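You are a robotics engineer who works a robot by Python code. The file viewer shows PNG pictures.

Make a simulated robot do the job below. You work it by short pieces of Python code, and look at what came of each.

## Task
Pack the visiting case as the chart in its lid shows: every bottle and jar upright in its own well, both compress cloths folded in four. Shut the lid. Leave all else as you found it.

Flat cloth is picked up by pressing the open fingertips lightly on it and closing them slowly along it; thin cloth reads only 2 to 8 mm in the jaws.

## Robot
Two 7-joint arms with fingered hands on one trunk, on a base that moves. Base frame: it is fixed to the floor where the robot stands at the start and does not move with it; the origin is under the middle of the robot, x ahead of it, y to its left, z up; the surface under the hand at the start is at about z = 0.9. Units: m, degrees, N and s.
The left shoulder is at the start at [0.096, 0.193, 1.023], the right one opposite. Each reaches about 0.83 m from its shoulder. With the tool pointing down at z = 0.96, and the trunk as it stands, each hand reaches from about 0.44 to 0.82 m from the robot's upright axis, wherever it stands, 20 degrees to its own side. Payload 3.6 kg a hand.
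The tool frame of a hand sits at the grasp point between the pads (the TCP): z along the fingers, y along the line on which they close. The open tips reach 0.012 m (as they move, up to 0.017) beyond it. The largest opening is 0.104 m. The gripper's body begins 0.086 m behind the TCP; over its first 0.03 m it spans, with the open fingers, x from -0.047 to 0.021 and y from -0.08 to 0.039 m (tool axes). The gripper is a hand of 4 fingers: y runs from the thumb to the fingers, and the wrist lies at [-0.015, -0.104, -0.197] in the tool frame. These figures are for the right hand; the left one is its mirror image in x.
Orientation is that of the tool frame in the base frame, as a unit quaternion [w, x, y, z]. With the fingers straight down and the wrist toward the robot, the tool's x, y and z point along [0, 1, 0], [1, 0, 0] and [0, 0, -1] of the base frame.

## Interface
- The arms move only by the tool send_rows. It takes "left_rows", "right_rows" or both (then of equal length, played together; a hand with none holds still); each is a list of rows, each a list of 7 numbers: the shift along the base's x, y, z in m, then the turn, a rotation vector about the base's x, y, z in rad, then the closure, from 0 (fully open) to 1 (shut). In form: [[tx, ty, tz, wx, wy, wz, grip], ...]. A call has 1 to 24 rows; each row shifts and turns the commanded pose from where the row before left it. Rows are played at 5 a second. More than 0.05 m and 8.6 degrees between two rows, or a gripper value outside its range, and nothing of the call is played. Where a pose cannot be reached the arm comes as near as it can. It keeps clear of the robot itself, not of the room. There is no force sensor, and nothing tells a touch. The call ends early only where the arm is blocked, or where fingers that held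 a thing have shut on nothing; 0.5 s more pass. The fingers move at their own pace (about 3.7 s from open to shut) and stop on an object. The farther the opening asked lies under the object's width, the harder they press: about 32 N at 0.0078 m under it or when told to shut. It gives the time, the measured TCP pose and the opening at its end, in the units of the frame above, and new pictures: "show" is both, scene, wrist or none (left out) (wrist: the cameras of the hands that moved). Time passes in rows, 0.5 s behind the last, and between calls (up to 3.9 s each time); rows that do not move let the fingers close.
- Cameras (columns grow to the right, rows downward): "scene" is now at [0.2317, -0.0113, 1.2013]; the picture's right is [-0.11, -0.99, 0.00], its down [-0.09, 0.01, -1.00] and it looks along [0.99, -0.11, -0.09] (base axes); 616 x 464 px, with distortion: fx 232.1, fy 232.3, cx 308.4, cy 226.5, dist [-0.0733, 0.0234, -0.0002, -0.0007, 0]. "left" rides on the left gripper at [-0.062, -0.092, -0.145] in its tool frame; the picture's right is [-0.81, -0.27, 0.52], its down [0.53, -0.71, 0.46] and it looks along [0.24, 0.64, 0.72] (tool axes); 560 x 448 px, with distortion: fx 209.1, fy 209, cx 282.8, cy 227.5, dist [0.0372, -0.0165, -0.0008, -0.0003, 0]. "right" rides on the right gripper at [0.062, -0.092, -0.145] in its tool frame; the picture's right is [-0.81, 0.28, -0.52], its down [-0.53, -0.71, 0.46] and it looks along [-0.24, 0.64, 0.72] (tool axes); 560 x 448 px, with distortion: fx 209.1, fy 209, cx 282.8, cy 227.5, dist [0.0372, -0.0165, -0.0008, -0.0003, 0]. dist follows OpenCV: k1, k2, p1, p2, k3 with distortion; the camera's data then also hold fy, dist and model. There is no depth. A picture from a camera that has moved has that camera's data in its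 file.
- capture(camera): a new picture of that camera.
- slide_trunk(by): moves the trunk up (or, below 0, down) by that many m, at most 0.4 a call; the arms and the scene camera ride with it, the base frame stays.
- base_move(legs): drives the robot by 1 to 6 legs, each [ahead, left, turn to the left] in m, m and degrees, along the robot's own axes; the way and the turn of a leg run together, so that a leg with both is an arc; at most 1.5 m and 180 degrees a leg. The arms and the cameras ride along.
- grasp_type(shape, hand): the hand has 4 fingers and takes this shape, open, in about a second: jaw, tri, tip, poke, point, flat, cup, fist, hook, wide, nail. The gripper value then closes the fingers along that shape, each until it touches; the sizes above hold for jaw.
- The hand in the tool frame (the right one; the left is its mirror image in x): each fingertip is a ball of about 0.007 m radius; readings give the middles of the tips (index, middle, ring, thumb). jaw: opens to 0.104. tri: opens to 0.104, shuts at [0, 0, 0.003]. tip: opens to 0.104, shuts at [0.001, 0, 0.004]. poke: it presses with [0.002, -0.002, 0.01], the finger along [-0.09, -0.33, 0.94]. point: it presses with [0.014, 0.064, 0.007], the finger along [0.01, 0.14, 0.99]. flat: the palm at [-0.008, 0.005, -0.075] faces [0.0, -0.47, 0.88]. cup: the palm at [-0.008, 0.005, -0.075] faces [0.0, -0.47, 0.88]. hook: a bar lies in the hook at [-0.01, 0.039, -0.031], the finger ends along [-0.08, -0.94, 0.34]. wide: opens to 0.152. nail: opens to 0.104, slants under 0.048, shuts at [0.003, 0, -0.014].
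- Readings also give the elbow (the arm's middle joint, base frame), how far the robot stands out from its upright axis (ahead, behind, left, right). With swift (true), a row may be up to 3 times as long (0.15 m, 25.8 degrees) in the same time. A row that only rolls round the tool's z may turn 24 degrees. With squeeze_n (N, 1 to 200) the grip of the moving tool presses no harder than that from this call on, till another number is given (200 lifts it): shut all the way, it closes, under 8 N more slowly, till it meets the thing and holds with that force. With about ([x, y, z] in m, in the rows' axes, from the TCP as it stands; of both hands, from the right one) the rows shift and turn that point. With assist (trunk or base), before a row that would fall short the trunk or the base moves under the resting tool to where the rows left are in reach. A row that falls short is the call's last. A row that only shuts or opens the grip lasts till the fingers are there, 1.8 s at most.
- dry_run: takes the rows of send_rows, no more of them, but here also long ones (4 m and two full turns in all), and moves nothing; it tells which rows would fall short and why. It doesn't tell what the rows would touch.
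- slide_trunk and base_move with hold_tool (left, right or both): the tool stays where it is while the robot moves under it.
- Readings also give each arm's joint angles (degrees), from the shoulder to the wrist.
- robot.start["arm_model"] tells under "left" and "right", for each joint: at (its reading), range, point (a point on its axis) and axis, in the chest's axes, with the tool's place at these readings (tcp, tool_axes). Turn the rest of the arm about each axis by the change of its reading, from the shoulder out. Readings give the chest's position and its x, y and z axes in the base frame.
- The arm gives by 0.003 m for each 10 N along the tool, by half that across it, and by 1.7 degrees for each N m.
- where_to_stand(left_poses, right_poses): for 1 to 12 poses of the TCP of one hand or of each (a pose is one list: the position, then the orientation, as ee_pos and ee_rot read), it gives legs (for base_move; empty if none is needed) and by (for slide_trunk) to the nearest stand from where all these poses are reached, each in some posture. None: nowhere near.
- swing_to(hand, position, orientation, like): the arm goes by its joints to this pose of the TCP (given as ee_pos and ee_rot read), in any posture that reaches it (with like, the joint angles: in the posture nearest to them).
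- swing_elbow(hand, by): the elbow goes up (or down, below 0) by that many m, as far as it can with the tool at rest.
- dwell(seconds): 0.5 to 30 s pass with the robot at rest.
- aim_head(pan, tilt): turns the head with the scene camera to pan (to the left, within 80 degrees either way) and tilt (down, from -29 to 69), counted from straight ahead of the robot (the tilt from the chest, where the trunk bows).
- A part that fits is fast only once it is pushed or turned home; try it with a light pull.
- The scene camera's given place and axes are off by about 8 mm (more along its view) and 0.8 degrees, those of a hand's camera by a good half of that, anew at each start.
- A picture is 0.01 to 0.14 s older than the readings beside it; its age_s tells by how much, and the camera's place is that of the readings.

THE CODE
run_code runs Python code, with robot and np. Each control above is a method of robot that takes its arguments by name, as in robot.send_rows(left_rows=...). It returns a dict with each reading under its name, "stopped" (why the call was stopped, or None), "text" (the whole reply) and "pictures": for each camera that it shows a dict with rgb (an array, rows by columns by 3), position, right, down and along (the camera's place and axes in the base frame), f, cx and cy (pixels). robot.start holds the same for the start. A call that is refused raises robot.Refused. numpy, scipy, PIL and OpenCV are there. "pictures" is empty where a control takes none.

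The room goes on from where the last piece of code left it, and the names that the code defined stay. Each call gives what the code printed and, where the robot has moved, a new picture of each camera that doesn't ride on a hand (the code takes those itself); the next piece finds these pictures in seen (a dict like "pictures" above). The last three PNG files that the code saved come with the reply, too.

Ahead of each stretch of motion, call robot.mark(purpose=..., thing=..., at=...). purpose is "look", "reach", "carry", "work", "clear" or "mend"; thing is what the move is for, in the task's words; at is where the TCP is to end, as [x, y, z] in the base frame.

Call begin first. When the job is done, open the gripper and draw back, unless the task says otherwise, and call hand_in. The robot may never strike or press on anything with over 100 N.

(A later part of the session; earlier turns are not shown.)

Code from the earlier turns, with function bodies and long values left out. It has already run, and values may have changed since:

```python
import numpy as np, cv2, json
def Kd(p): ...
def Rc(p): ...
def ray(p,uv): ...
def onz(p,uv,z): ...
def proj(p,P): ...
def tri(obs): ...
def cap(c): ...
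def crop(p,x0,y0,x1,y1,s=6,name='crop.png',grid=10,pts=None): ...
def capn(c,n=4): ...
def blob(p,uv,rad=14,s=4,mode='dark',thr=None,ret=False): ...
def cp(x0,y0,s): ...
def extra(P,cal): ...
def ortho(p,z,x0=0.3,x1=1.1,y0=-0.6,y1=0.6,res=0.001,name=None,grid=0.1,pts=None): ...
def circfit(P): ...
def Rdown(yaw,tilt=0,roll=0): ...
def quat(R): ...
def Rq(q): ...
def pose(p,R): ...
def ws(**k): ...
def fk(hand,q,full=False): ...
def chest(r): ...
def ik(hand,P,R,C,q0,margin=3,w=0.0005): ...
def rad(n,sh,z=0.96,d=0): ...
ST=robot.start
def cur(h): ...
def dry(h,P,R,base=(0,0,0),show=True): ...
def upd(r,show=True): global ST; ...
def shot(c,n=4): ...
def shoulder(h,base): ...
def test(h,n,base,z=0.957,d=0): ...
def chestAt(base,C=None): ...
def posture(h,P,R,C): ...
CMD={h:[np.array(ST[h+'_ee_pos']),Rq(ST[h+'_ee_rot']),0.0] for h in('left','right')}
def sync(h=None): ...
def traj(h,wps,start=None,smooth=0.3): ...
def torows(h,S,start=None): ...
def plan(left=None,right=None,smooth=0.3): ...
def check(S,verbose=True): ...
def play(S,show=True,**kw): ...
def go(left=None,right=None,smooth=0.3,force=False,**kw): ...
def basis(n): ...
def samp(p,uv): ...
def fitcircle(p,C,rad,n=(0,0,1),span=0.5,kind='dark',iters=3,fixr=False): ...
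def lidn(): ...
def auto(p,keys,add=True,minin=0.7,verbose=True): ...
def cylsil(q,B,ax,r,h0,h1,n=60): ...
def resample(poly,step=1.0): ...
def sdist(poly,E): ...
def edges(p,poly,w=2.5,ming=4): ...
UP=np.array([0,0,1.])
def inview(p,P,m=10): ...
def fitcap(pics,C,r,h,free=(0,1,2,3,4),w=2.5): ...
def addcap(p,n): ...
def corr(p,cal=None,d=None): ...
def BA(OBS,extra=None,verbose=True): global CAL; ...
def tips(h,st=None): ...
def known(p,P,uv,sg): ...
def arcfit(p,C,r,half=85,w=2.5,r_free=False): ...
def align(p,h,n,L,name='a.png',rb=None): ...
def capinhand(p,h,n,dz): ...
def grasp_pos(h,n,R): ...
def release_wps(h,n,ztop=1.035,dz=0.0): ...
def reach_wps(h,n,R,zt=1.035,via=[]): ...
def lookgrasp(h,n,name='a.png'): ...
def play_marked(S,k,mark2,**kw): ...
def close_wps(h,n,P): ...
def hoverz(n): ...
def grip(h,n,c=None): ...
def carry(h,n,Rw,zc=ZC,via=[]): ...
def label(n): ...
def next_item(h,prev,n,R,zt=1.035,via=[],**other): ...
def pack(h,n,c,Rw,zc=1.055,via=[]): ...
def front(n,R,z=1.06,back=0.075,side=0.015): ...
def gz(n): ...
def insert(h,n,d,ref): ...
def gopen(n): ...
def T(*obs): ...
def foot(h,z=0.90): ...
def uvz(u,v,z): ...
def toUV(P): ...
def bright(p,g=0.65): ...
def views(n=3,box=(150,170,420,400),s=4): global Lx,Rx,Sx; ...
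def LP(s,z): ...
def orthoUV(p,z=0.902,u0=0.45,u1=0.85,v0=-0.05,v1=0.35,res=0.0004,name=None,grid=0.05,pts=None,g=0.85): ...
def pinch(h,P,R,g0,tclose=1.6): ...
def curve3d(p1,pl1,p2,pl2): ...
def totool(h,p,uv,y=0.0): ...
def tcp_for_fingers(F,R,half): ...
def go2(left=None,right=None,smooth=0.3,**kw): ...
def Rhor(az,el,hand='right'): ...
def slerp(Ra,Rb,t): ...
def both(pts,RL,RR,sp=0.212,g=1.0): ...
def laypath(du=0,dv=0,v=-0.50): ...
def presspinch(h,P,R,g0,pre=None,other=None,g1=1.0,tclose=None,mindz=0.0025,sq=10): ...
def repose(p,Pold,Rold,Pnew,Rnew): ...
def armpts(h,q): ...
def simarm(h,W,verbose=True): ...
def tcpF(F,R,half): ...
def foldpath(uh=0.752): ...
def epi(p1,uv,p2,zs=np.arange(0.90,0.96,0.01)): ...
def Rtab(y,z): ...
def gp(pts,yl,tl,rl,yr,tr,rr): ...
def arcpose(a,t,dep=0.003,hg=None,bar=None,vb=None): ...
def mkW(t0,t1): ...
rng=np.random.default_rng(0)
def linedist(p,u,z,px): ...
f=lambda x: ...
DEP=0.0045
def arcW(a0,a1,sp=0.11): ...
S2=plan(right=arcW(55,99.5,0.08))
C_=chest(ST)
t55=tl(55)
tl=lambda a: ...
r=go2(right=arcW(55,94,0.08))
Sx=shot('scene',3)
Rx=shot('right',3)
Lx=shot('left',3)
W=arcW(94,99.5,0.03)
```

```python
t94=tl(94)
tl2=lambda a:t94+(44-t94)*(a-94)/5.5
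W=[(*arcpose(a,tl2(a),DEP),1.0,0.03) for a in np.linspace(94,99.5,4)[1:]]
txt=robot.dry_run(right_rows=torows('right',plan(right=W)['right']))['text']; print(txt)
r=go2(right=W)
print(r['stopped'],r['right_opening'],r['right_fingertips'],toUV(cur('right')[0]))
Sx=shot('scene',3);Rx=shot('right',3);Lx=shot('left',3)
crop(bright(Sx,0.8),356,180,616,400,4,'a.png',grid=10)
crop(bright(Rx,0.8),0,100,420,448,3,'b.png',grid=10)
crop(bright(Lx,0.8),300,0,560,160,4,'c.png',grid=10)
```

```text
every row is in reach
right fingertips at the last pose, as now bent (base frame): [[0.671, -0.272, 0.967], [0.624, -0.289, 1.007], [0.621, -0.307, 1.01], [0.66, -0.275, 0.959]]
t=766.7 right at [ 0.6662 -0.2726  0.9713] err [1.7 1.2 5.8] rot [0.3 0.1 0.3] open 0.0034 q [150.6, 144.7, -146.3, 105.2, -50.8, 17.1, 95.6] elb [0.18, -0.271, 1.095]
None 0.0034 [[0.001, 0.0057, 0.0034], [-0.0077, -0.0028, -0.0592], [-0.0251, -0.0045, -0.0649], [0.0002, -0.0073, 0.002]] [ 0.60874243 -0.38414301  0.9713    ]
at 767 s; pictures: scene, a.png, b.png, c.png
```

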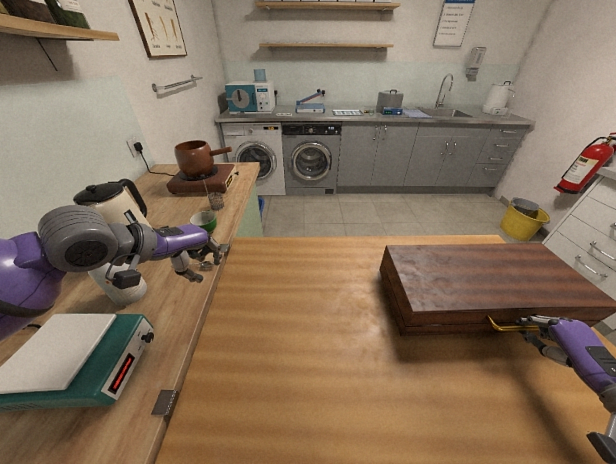

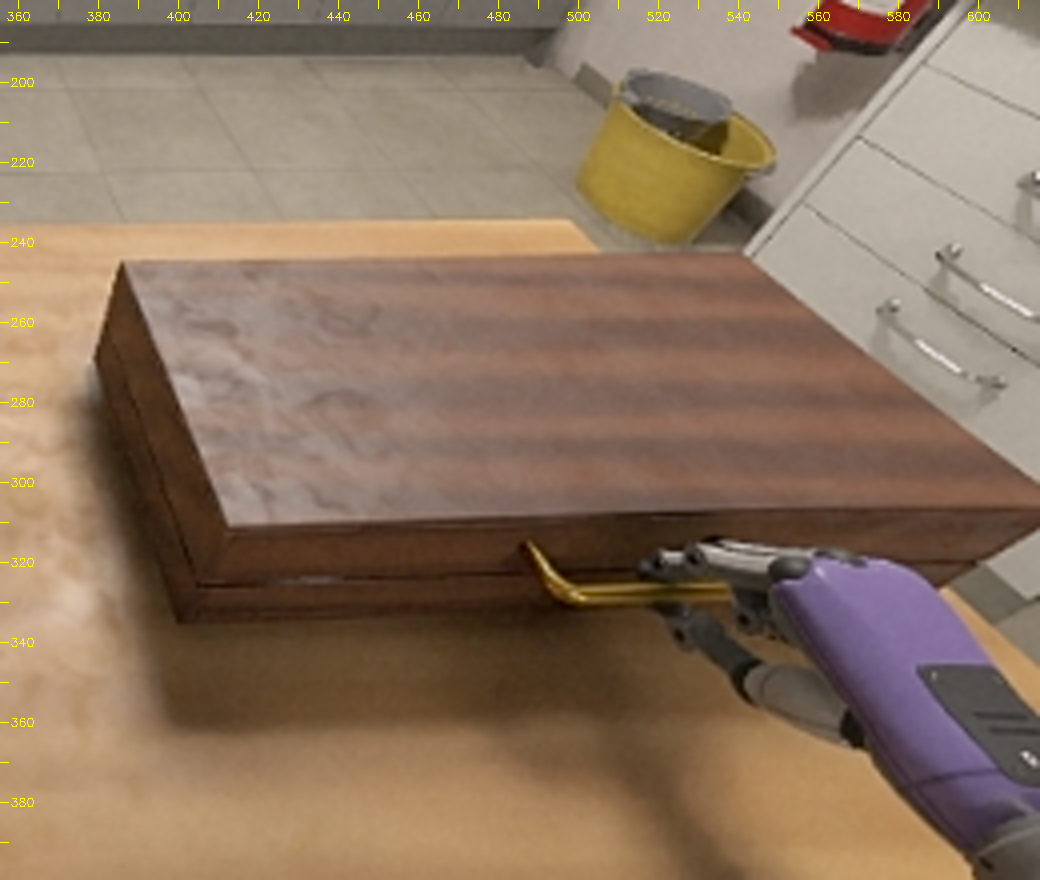

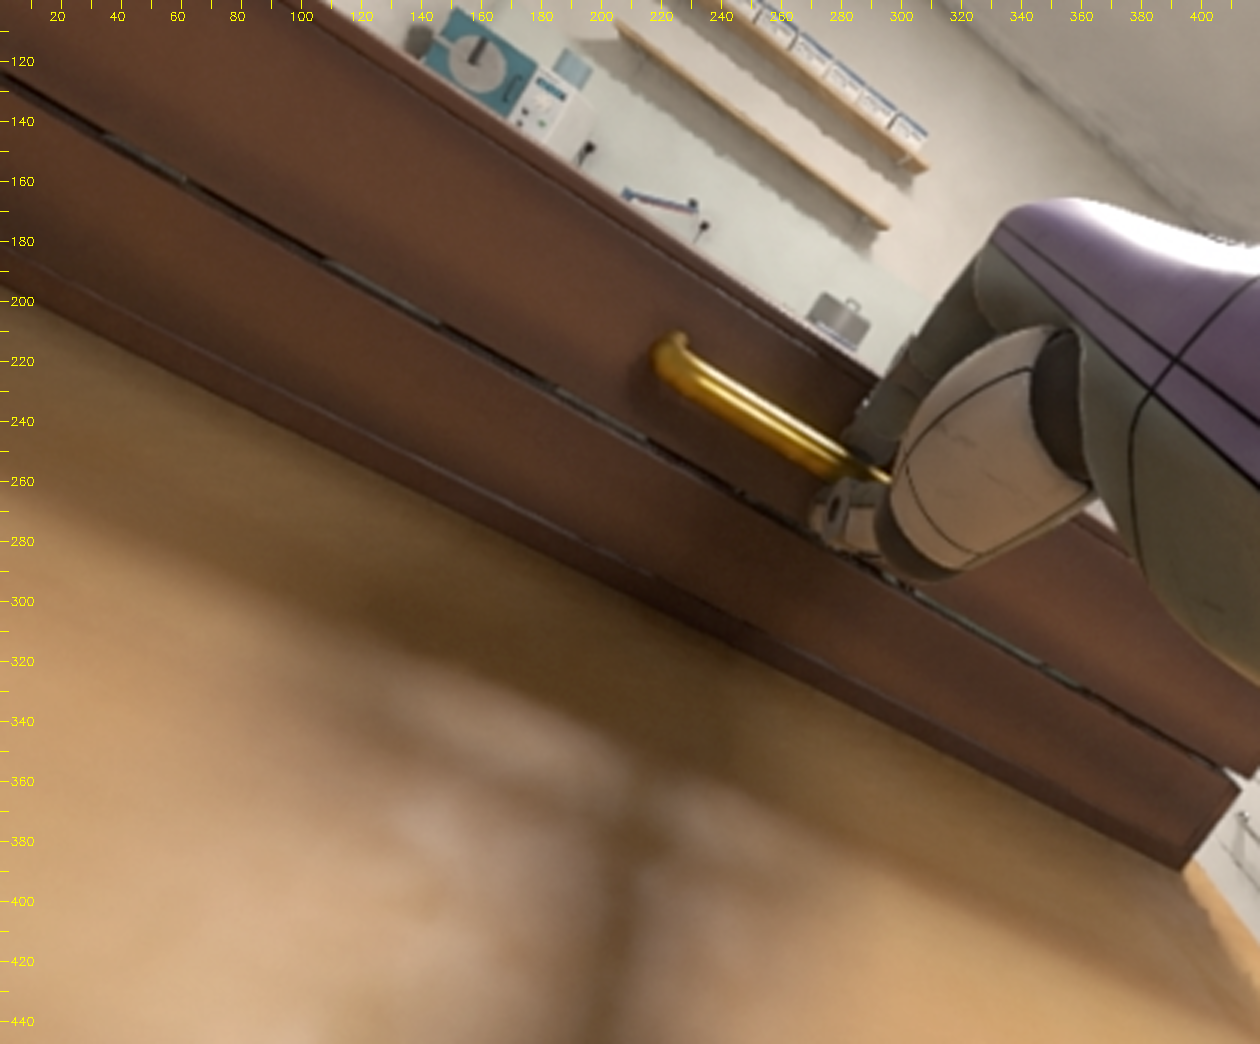

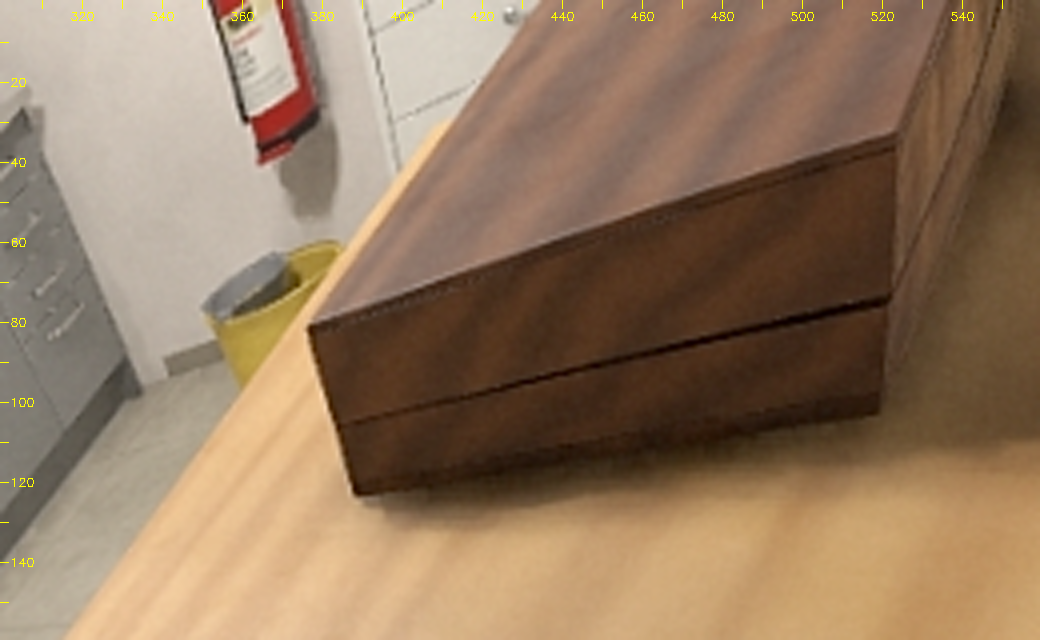

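```python
W=[(*arcpose(100.7,42,DEP),1.0,0.015)]
txt=robot.dry_run(right_rows=torows('right',plan(right=W)['right']))['text']; print(txt)
r=go2(right=W)
print(r['stopped'],r['right_opening'],r['right_fingertips'],toUV(cur('right')[0]))
Sx=shot('scene',3);Rx=shot('right',3);Lx=shot('left',3)
crop(bright(Sx,0.8),356,180,616,400,4,'a.png',grid=10)
crop(bright(Rx,0.8),0,100,420,448,3,'b.png',grid=10)
crop(bright(Lx,0.8),300,0,560,160,4,'c.png',grid=10)
```

```text
every row is in reach
right fingertips at the last pose, as now bent (base frame): [[0.67, -0.272, 0.962], [0.625, -0.289, 1.003], [0.622, -0.306, 1.006], [0.66, -0.275, 0.954]]
t=767.7 right at [ 0.6655 -0.2728  0.9674] err [1.7 1.1 7.1] rot [ 0.2 -0.2  0.2] open 0.003 q [150.0, 143.7, -146.5, 105.6, -55.6, 16.3, 101.1] elb [0.181, -0.275, 1.099]
None 0.003 [[0.0009, 0.0078, 0.0043], [-0.0077, -0.0028, -0.0592], [-0.0251, -0.0045, -0.0649], [0.001, -0.0058, 0.0021]] [ 0.60801834 -0.38421842  0.9674    ]
at 768 s; pictures: scene, a.png, b.png, c.png
```

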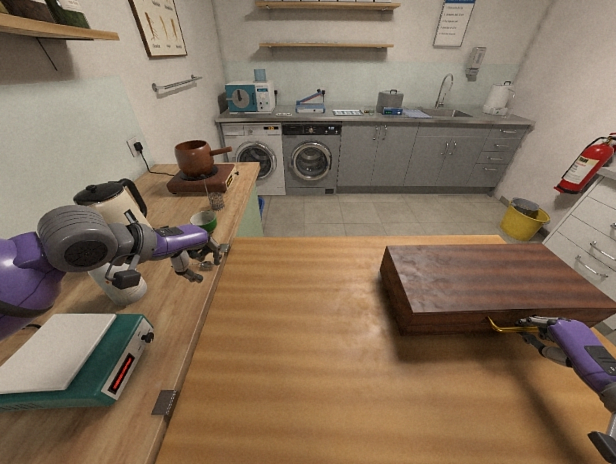

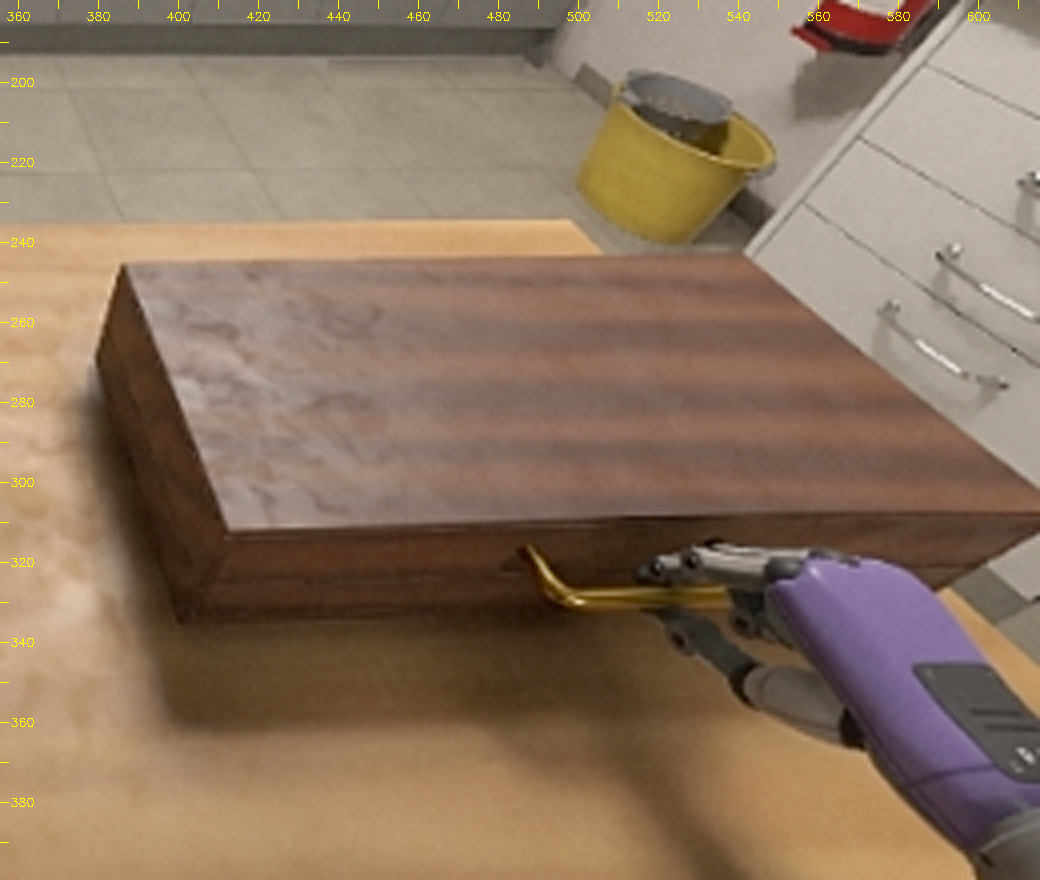

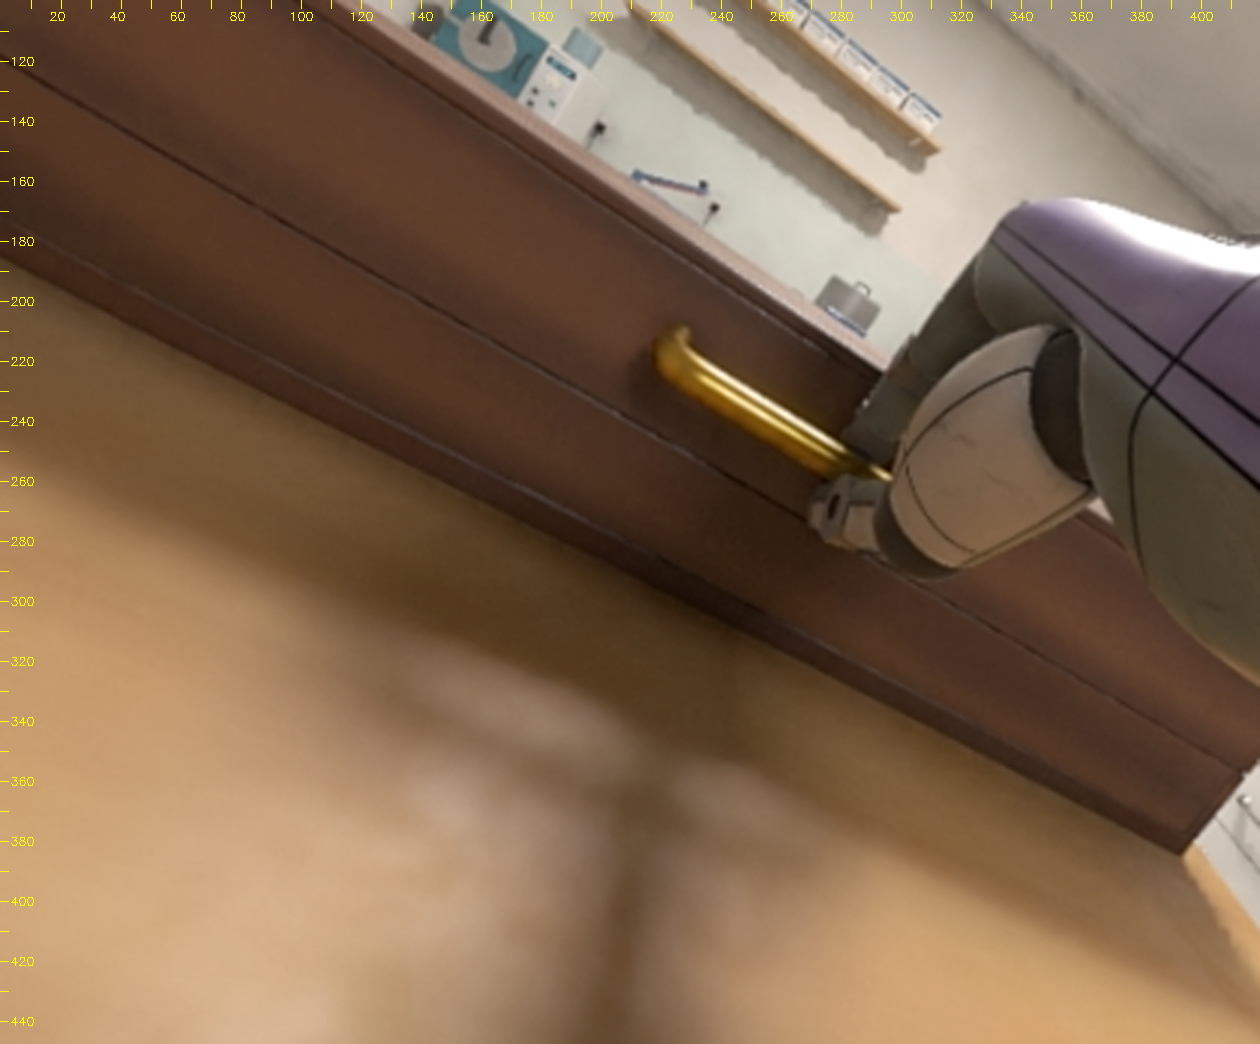

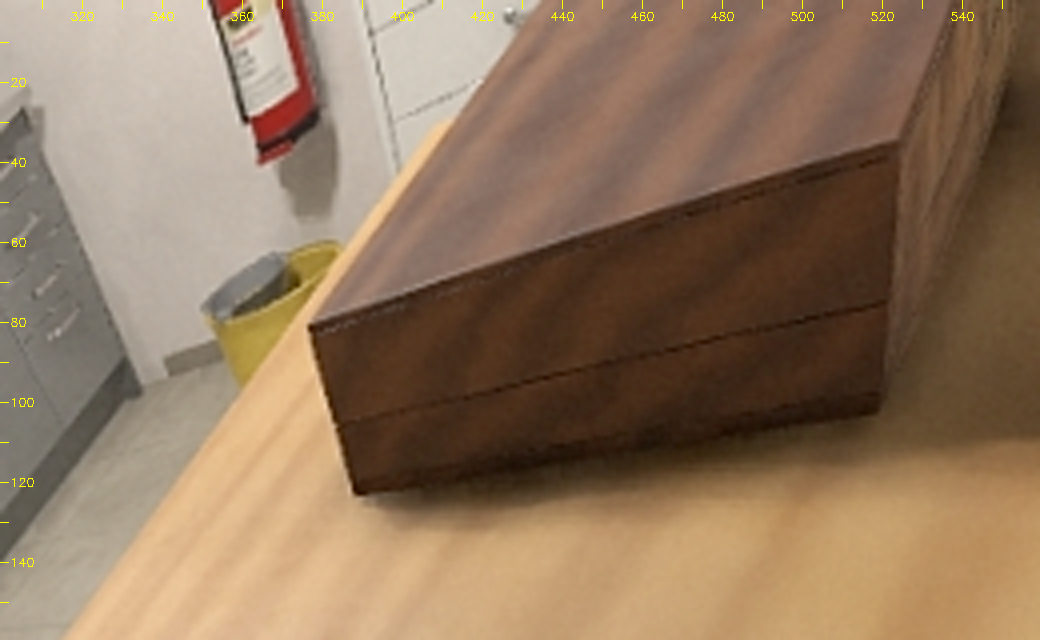

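```python
Pc,Rc=CMD['right'][0].copy(),CMD['right'][1].copy()
P1=Pc+UP*0.004
P2=P1-Rc[:,2]*0.045
P3=uvz(0.54,-0.385,1.10)
W=[(P1,Rc,0.77,0.05,0.9),(P2,Rc,0.75,0.07),(P3,Rdown(10,35),0.0,0.08,2.6)]
WL=[(None,None,None,0.1,1.5),(None,None,0.0,0.1,2.6)]
S=plan(left=WL,right=W); print(check(S)); simarm('right',W)
robot.mark(purpose='clear',thing='lid handle of the visiting case',at=[float(x) for x in P3])
r=go2(left=WL,right=W)
print(r['stopped'],r['right_opening'],r['left_opening'])
Sx=shot('scene',3);Rx=shot('right',3);Lx=shot('left',3)
crop(bright(Sx,0.8),0,0,616,464,2,'a.png',grid=20)
crop(bright(Rx,0.8),0,0,560,448,2,'b.png',grid=20)
crop(bright(Lx,0.8),300,0,560,160,4,'c.png',grid=10)
```

```text
True
0 [ 150.  144. -144.  105.  -60.   19.  106.] 0.014 elb [ 0.18  -0.275  1.101] fore [ 0.266 -0.309  1.072] wrist [ 0.459 -0.335  1.051]
2 [ 150.  144. -144.  106.  -61.   19.  107.] 0.013 elb [ 0.18  -0.275  1.101] fore [ 0.266 -0.309  1.072] wrist [ 0.459 -0.335  1.051]
4 [ 149.  144. -144.  106.  -61.   19.  107.] 0.012 elb [ 0.179 -0.275  1.101] fore [ 0.265 -0.308  1.072] wrist [ 0.458 -0.333  1.052]
6 [ 145.  144. -143.  109.  -55.   16.  102.] 0.0 elb [ 0.166 -0.278  1.112] fore [ 0.253 -0.309  1.081] wrist [ 0.446 -0.328  1.057]
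8 [ 140.  144. -139.  113.  -54.   15.  104.] 0.0 elb [ 0.15  -0.283  1.13 ] fore [ 0.237 -0.314  1.101] wrist [ 0.431 -0.33   1.077]
10 [ 135.  142. -136.  116.  -53.   13.  107.] 0.0 elb [ 0.145 -0.294  1.152] fore [ 0.232 -0.322  1.123] wrist [ 0.426 -0.331  1.096]
12 [ 129.  139. -133.  118.  -53.   11.  111.] 0.0 elb [ 0.14  -0.304  1.175] fore [ 0.229 -0.33   1.146] wrist [ 0.422 -0.332  1.115]
14 [ 124.  138. -129.  121.  -52.    9.  114.] 0.0 elb [ 0.137 -0.313  1.198] fore [ 0.226 -0.337  1.169] wrist [ 0.418 -0.332  1.133]
16 [ 118.  136. -124.  123.  -51.    8.  117.] 0.0 elb [ 0.134 -0.319  1.221] fore [ 0.223 -0.342  1.192] wrist [ 0.415 -0.333  1.152]
18 [ 112.  136. -119.  125.  -50.    7.  119.] 0.0 elb [ 0.131 -0.323  1.244] fore [ 0.221 -0.345  1.214] wrist [ 0.411 -0.334  1.171]
20 [ 107.  136. -114.  127.  -49.    7.  122.] 0.0 elb [ 0.128 -0.324  1.265] fore [ 0.218 -0.347  1.236] wrist [ 0.408 -0.334  1.19 ]
22 [ 104.  136. -111.  128.  -49.    7.  123.] 0.0 elb [ 0.126 -0.325  1.277] fore [ 0.216 -0.347  1.249] wrist [ 0.406 -0.335  1.202]
t=774.0 left at [0.6392 0.4074 1.0698] err [ 0.2  0.3 -0.2] rot [ 0.1 -0.1 -0. ] open 0.1035 q [47.2, 66.6, -36.9, 121.8, 66.2, -54.7, 11.3] elb [0.271, 0.616, 1.198]
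t=774.0 right at [ 0.5989 -0.2861  1.1002] err [ 0.2 -0.7  0.2] rot [-0.  -0.  -0.1] open 0.098 q [102.6, 135.3, -110.8, 127.6, -44.4, 6.3, 119.6] elb [0.128, -0.326, 1.282]
None 0.098 0.1035
at 774 s; pictures: scene, a.png, b.png, c.png
```

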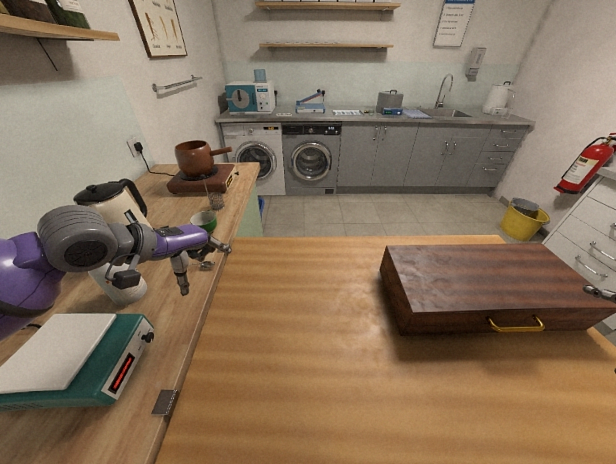

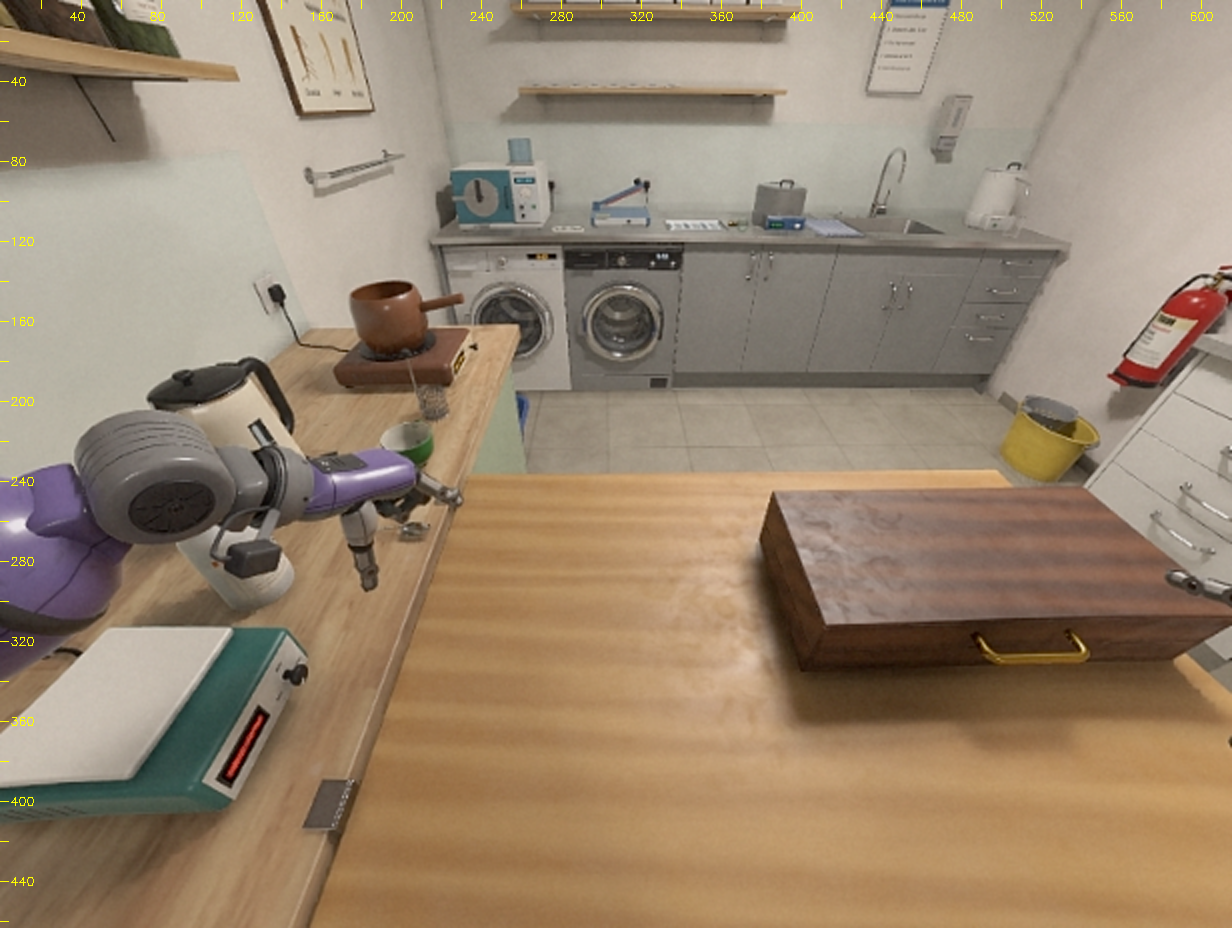

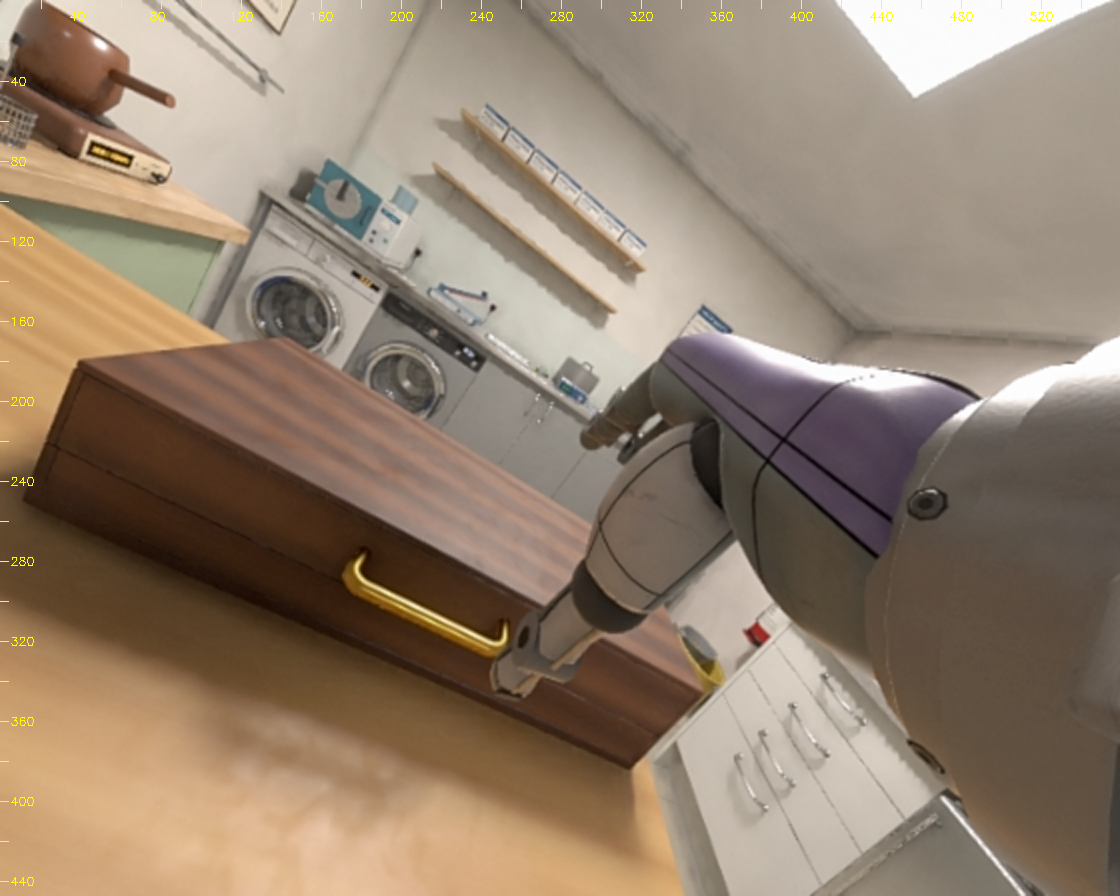

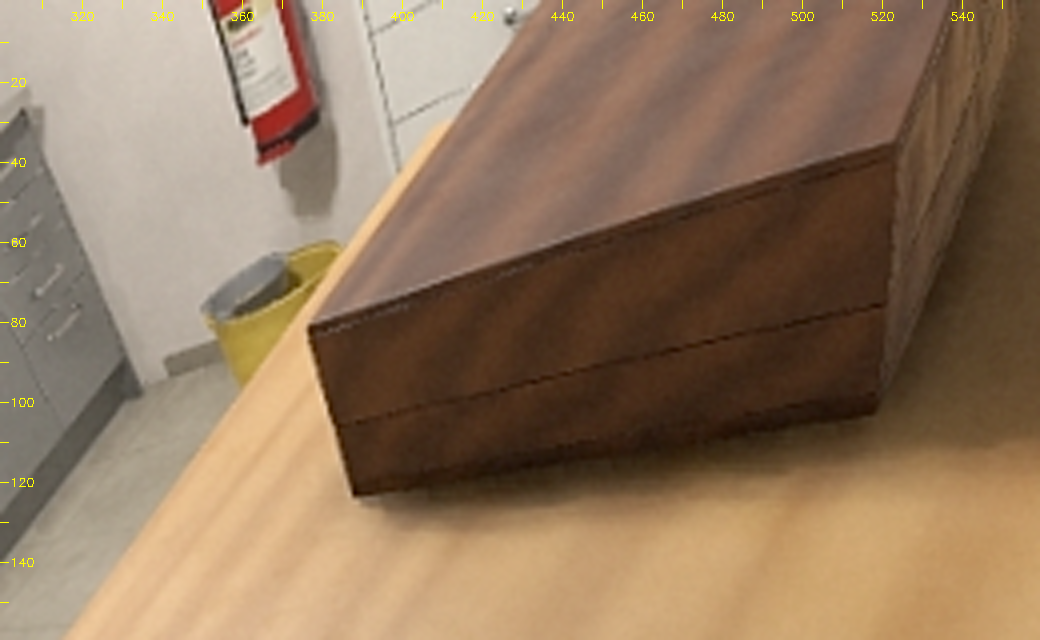

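Request:
hand_in()

```text
Handed in.
```

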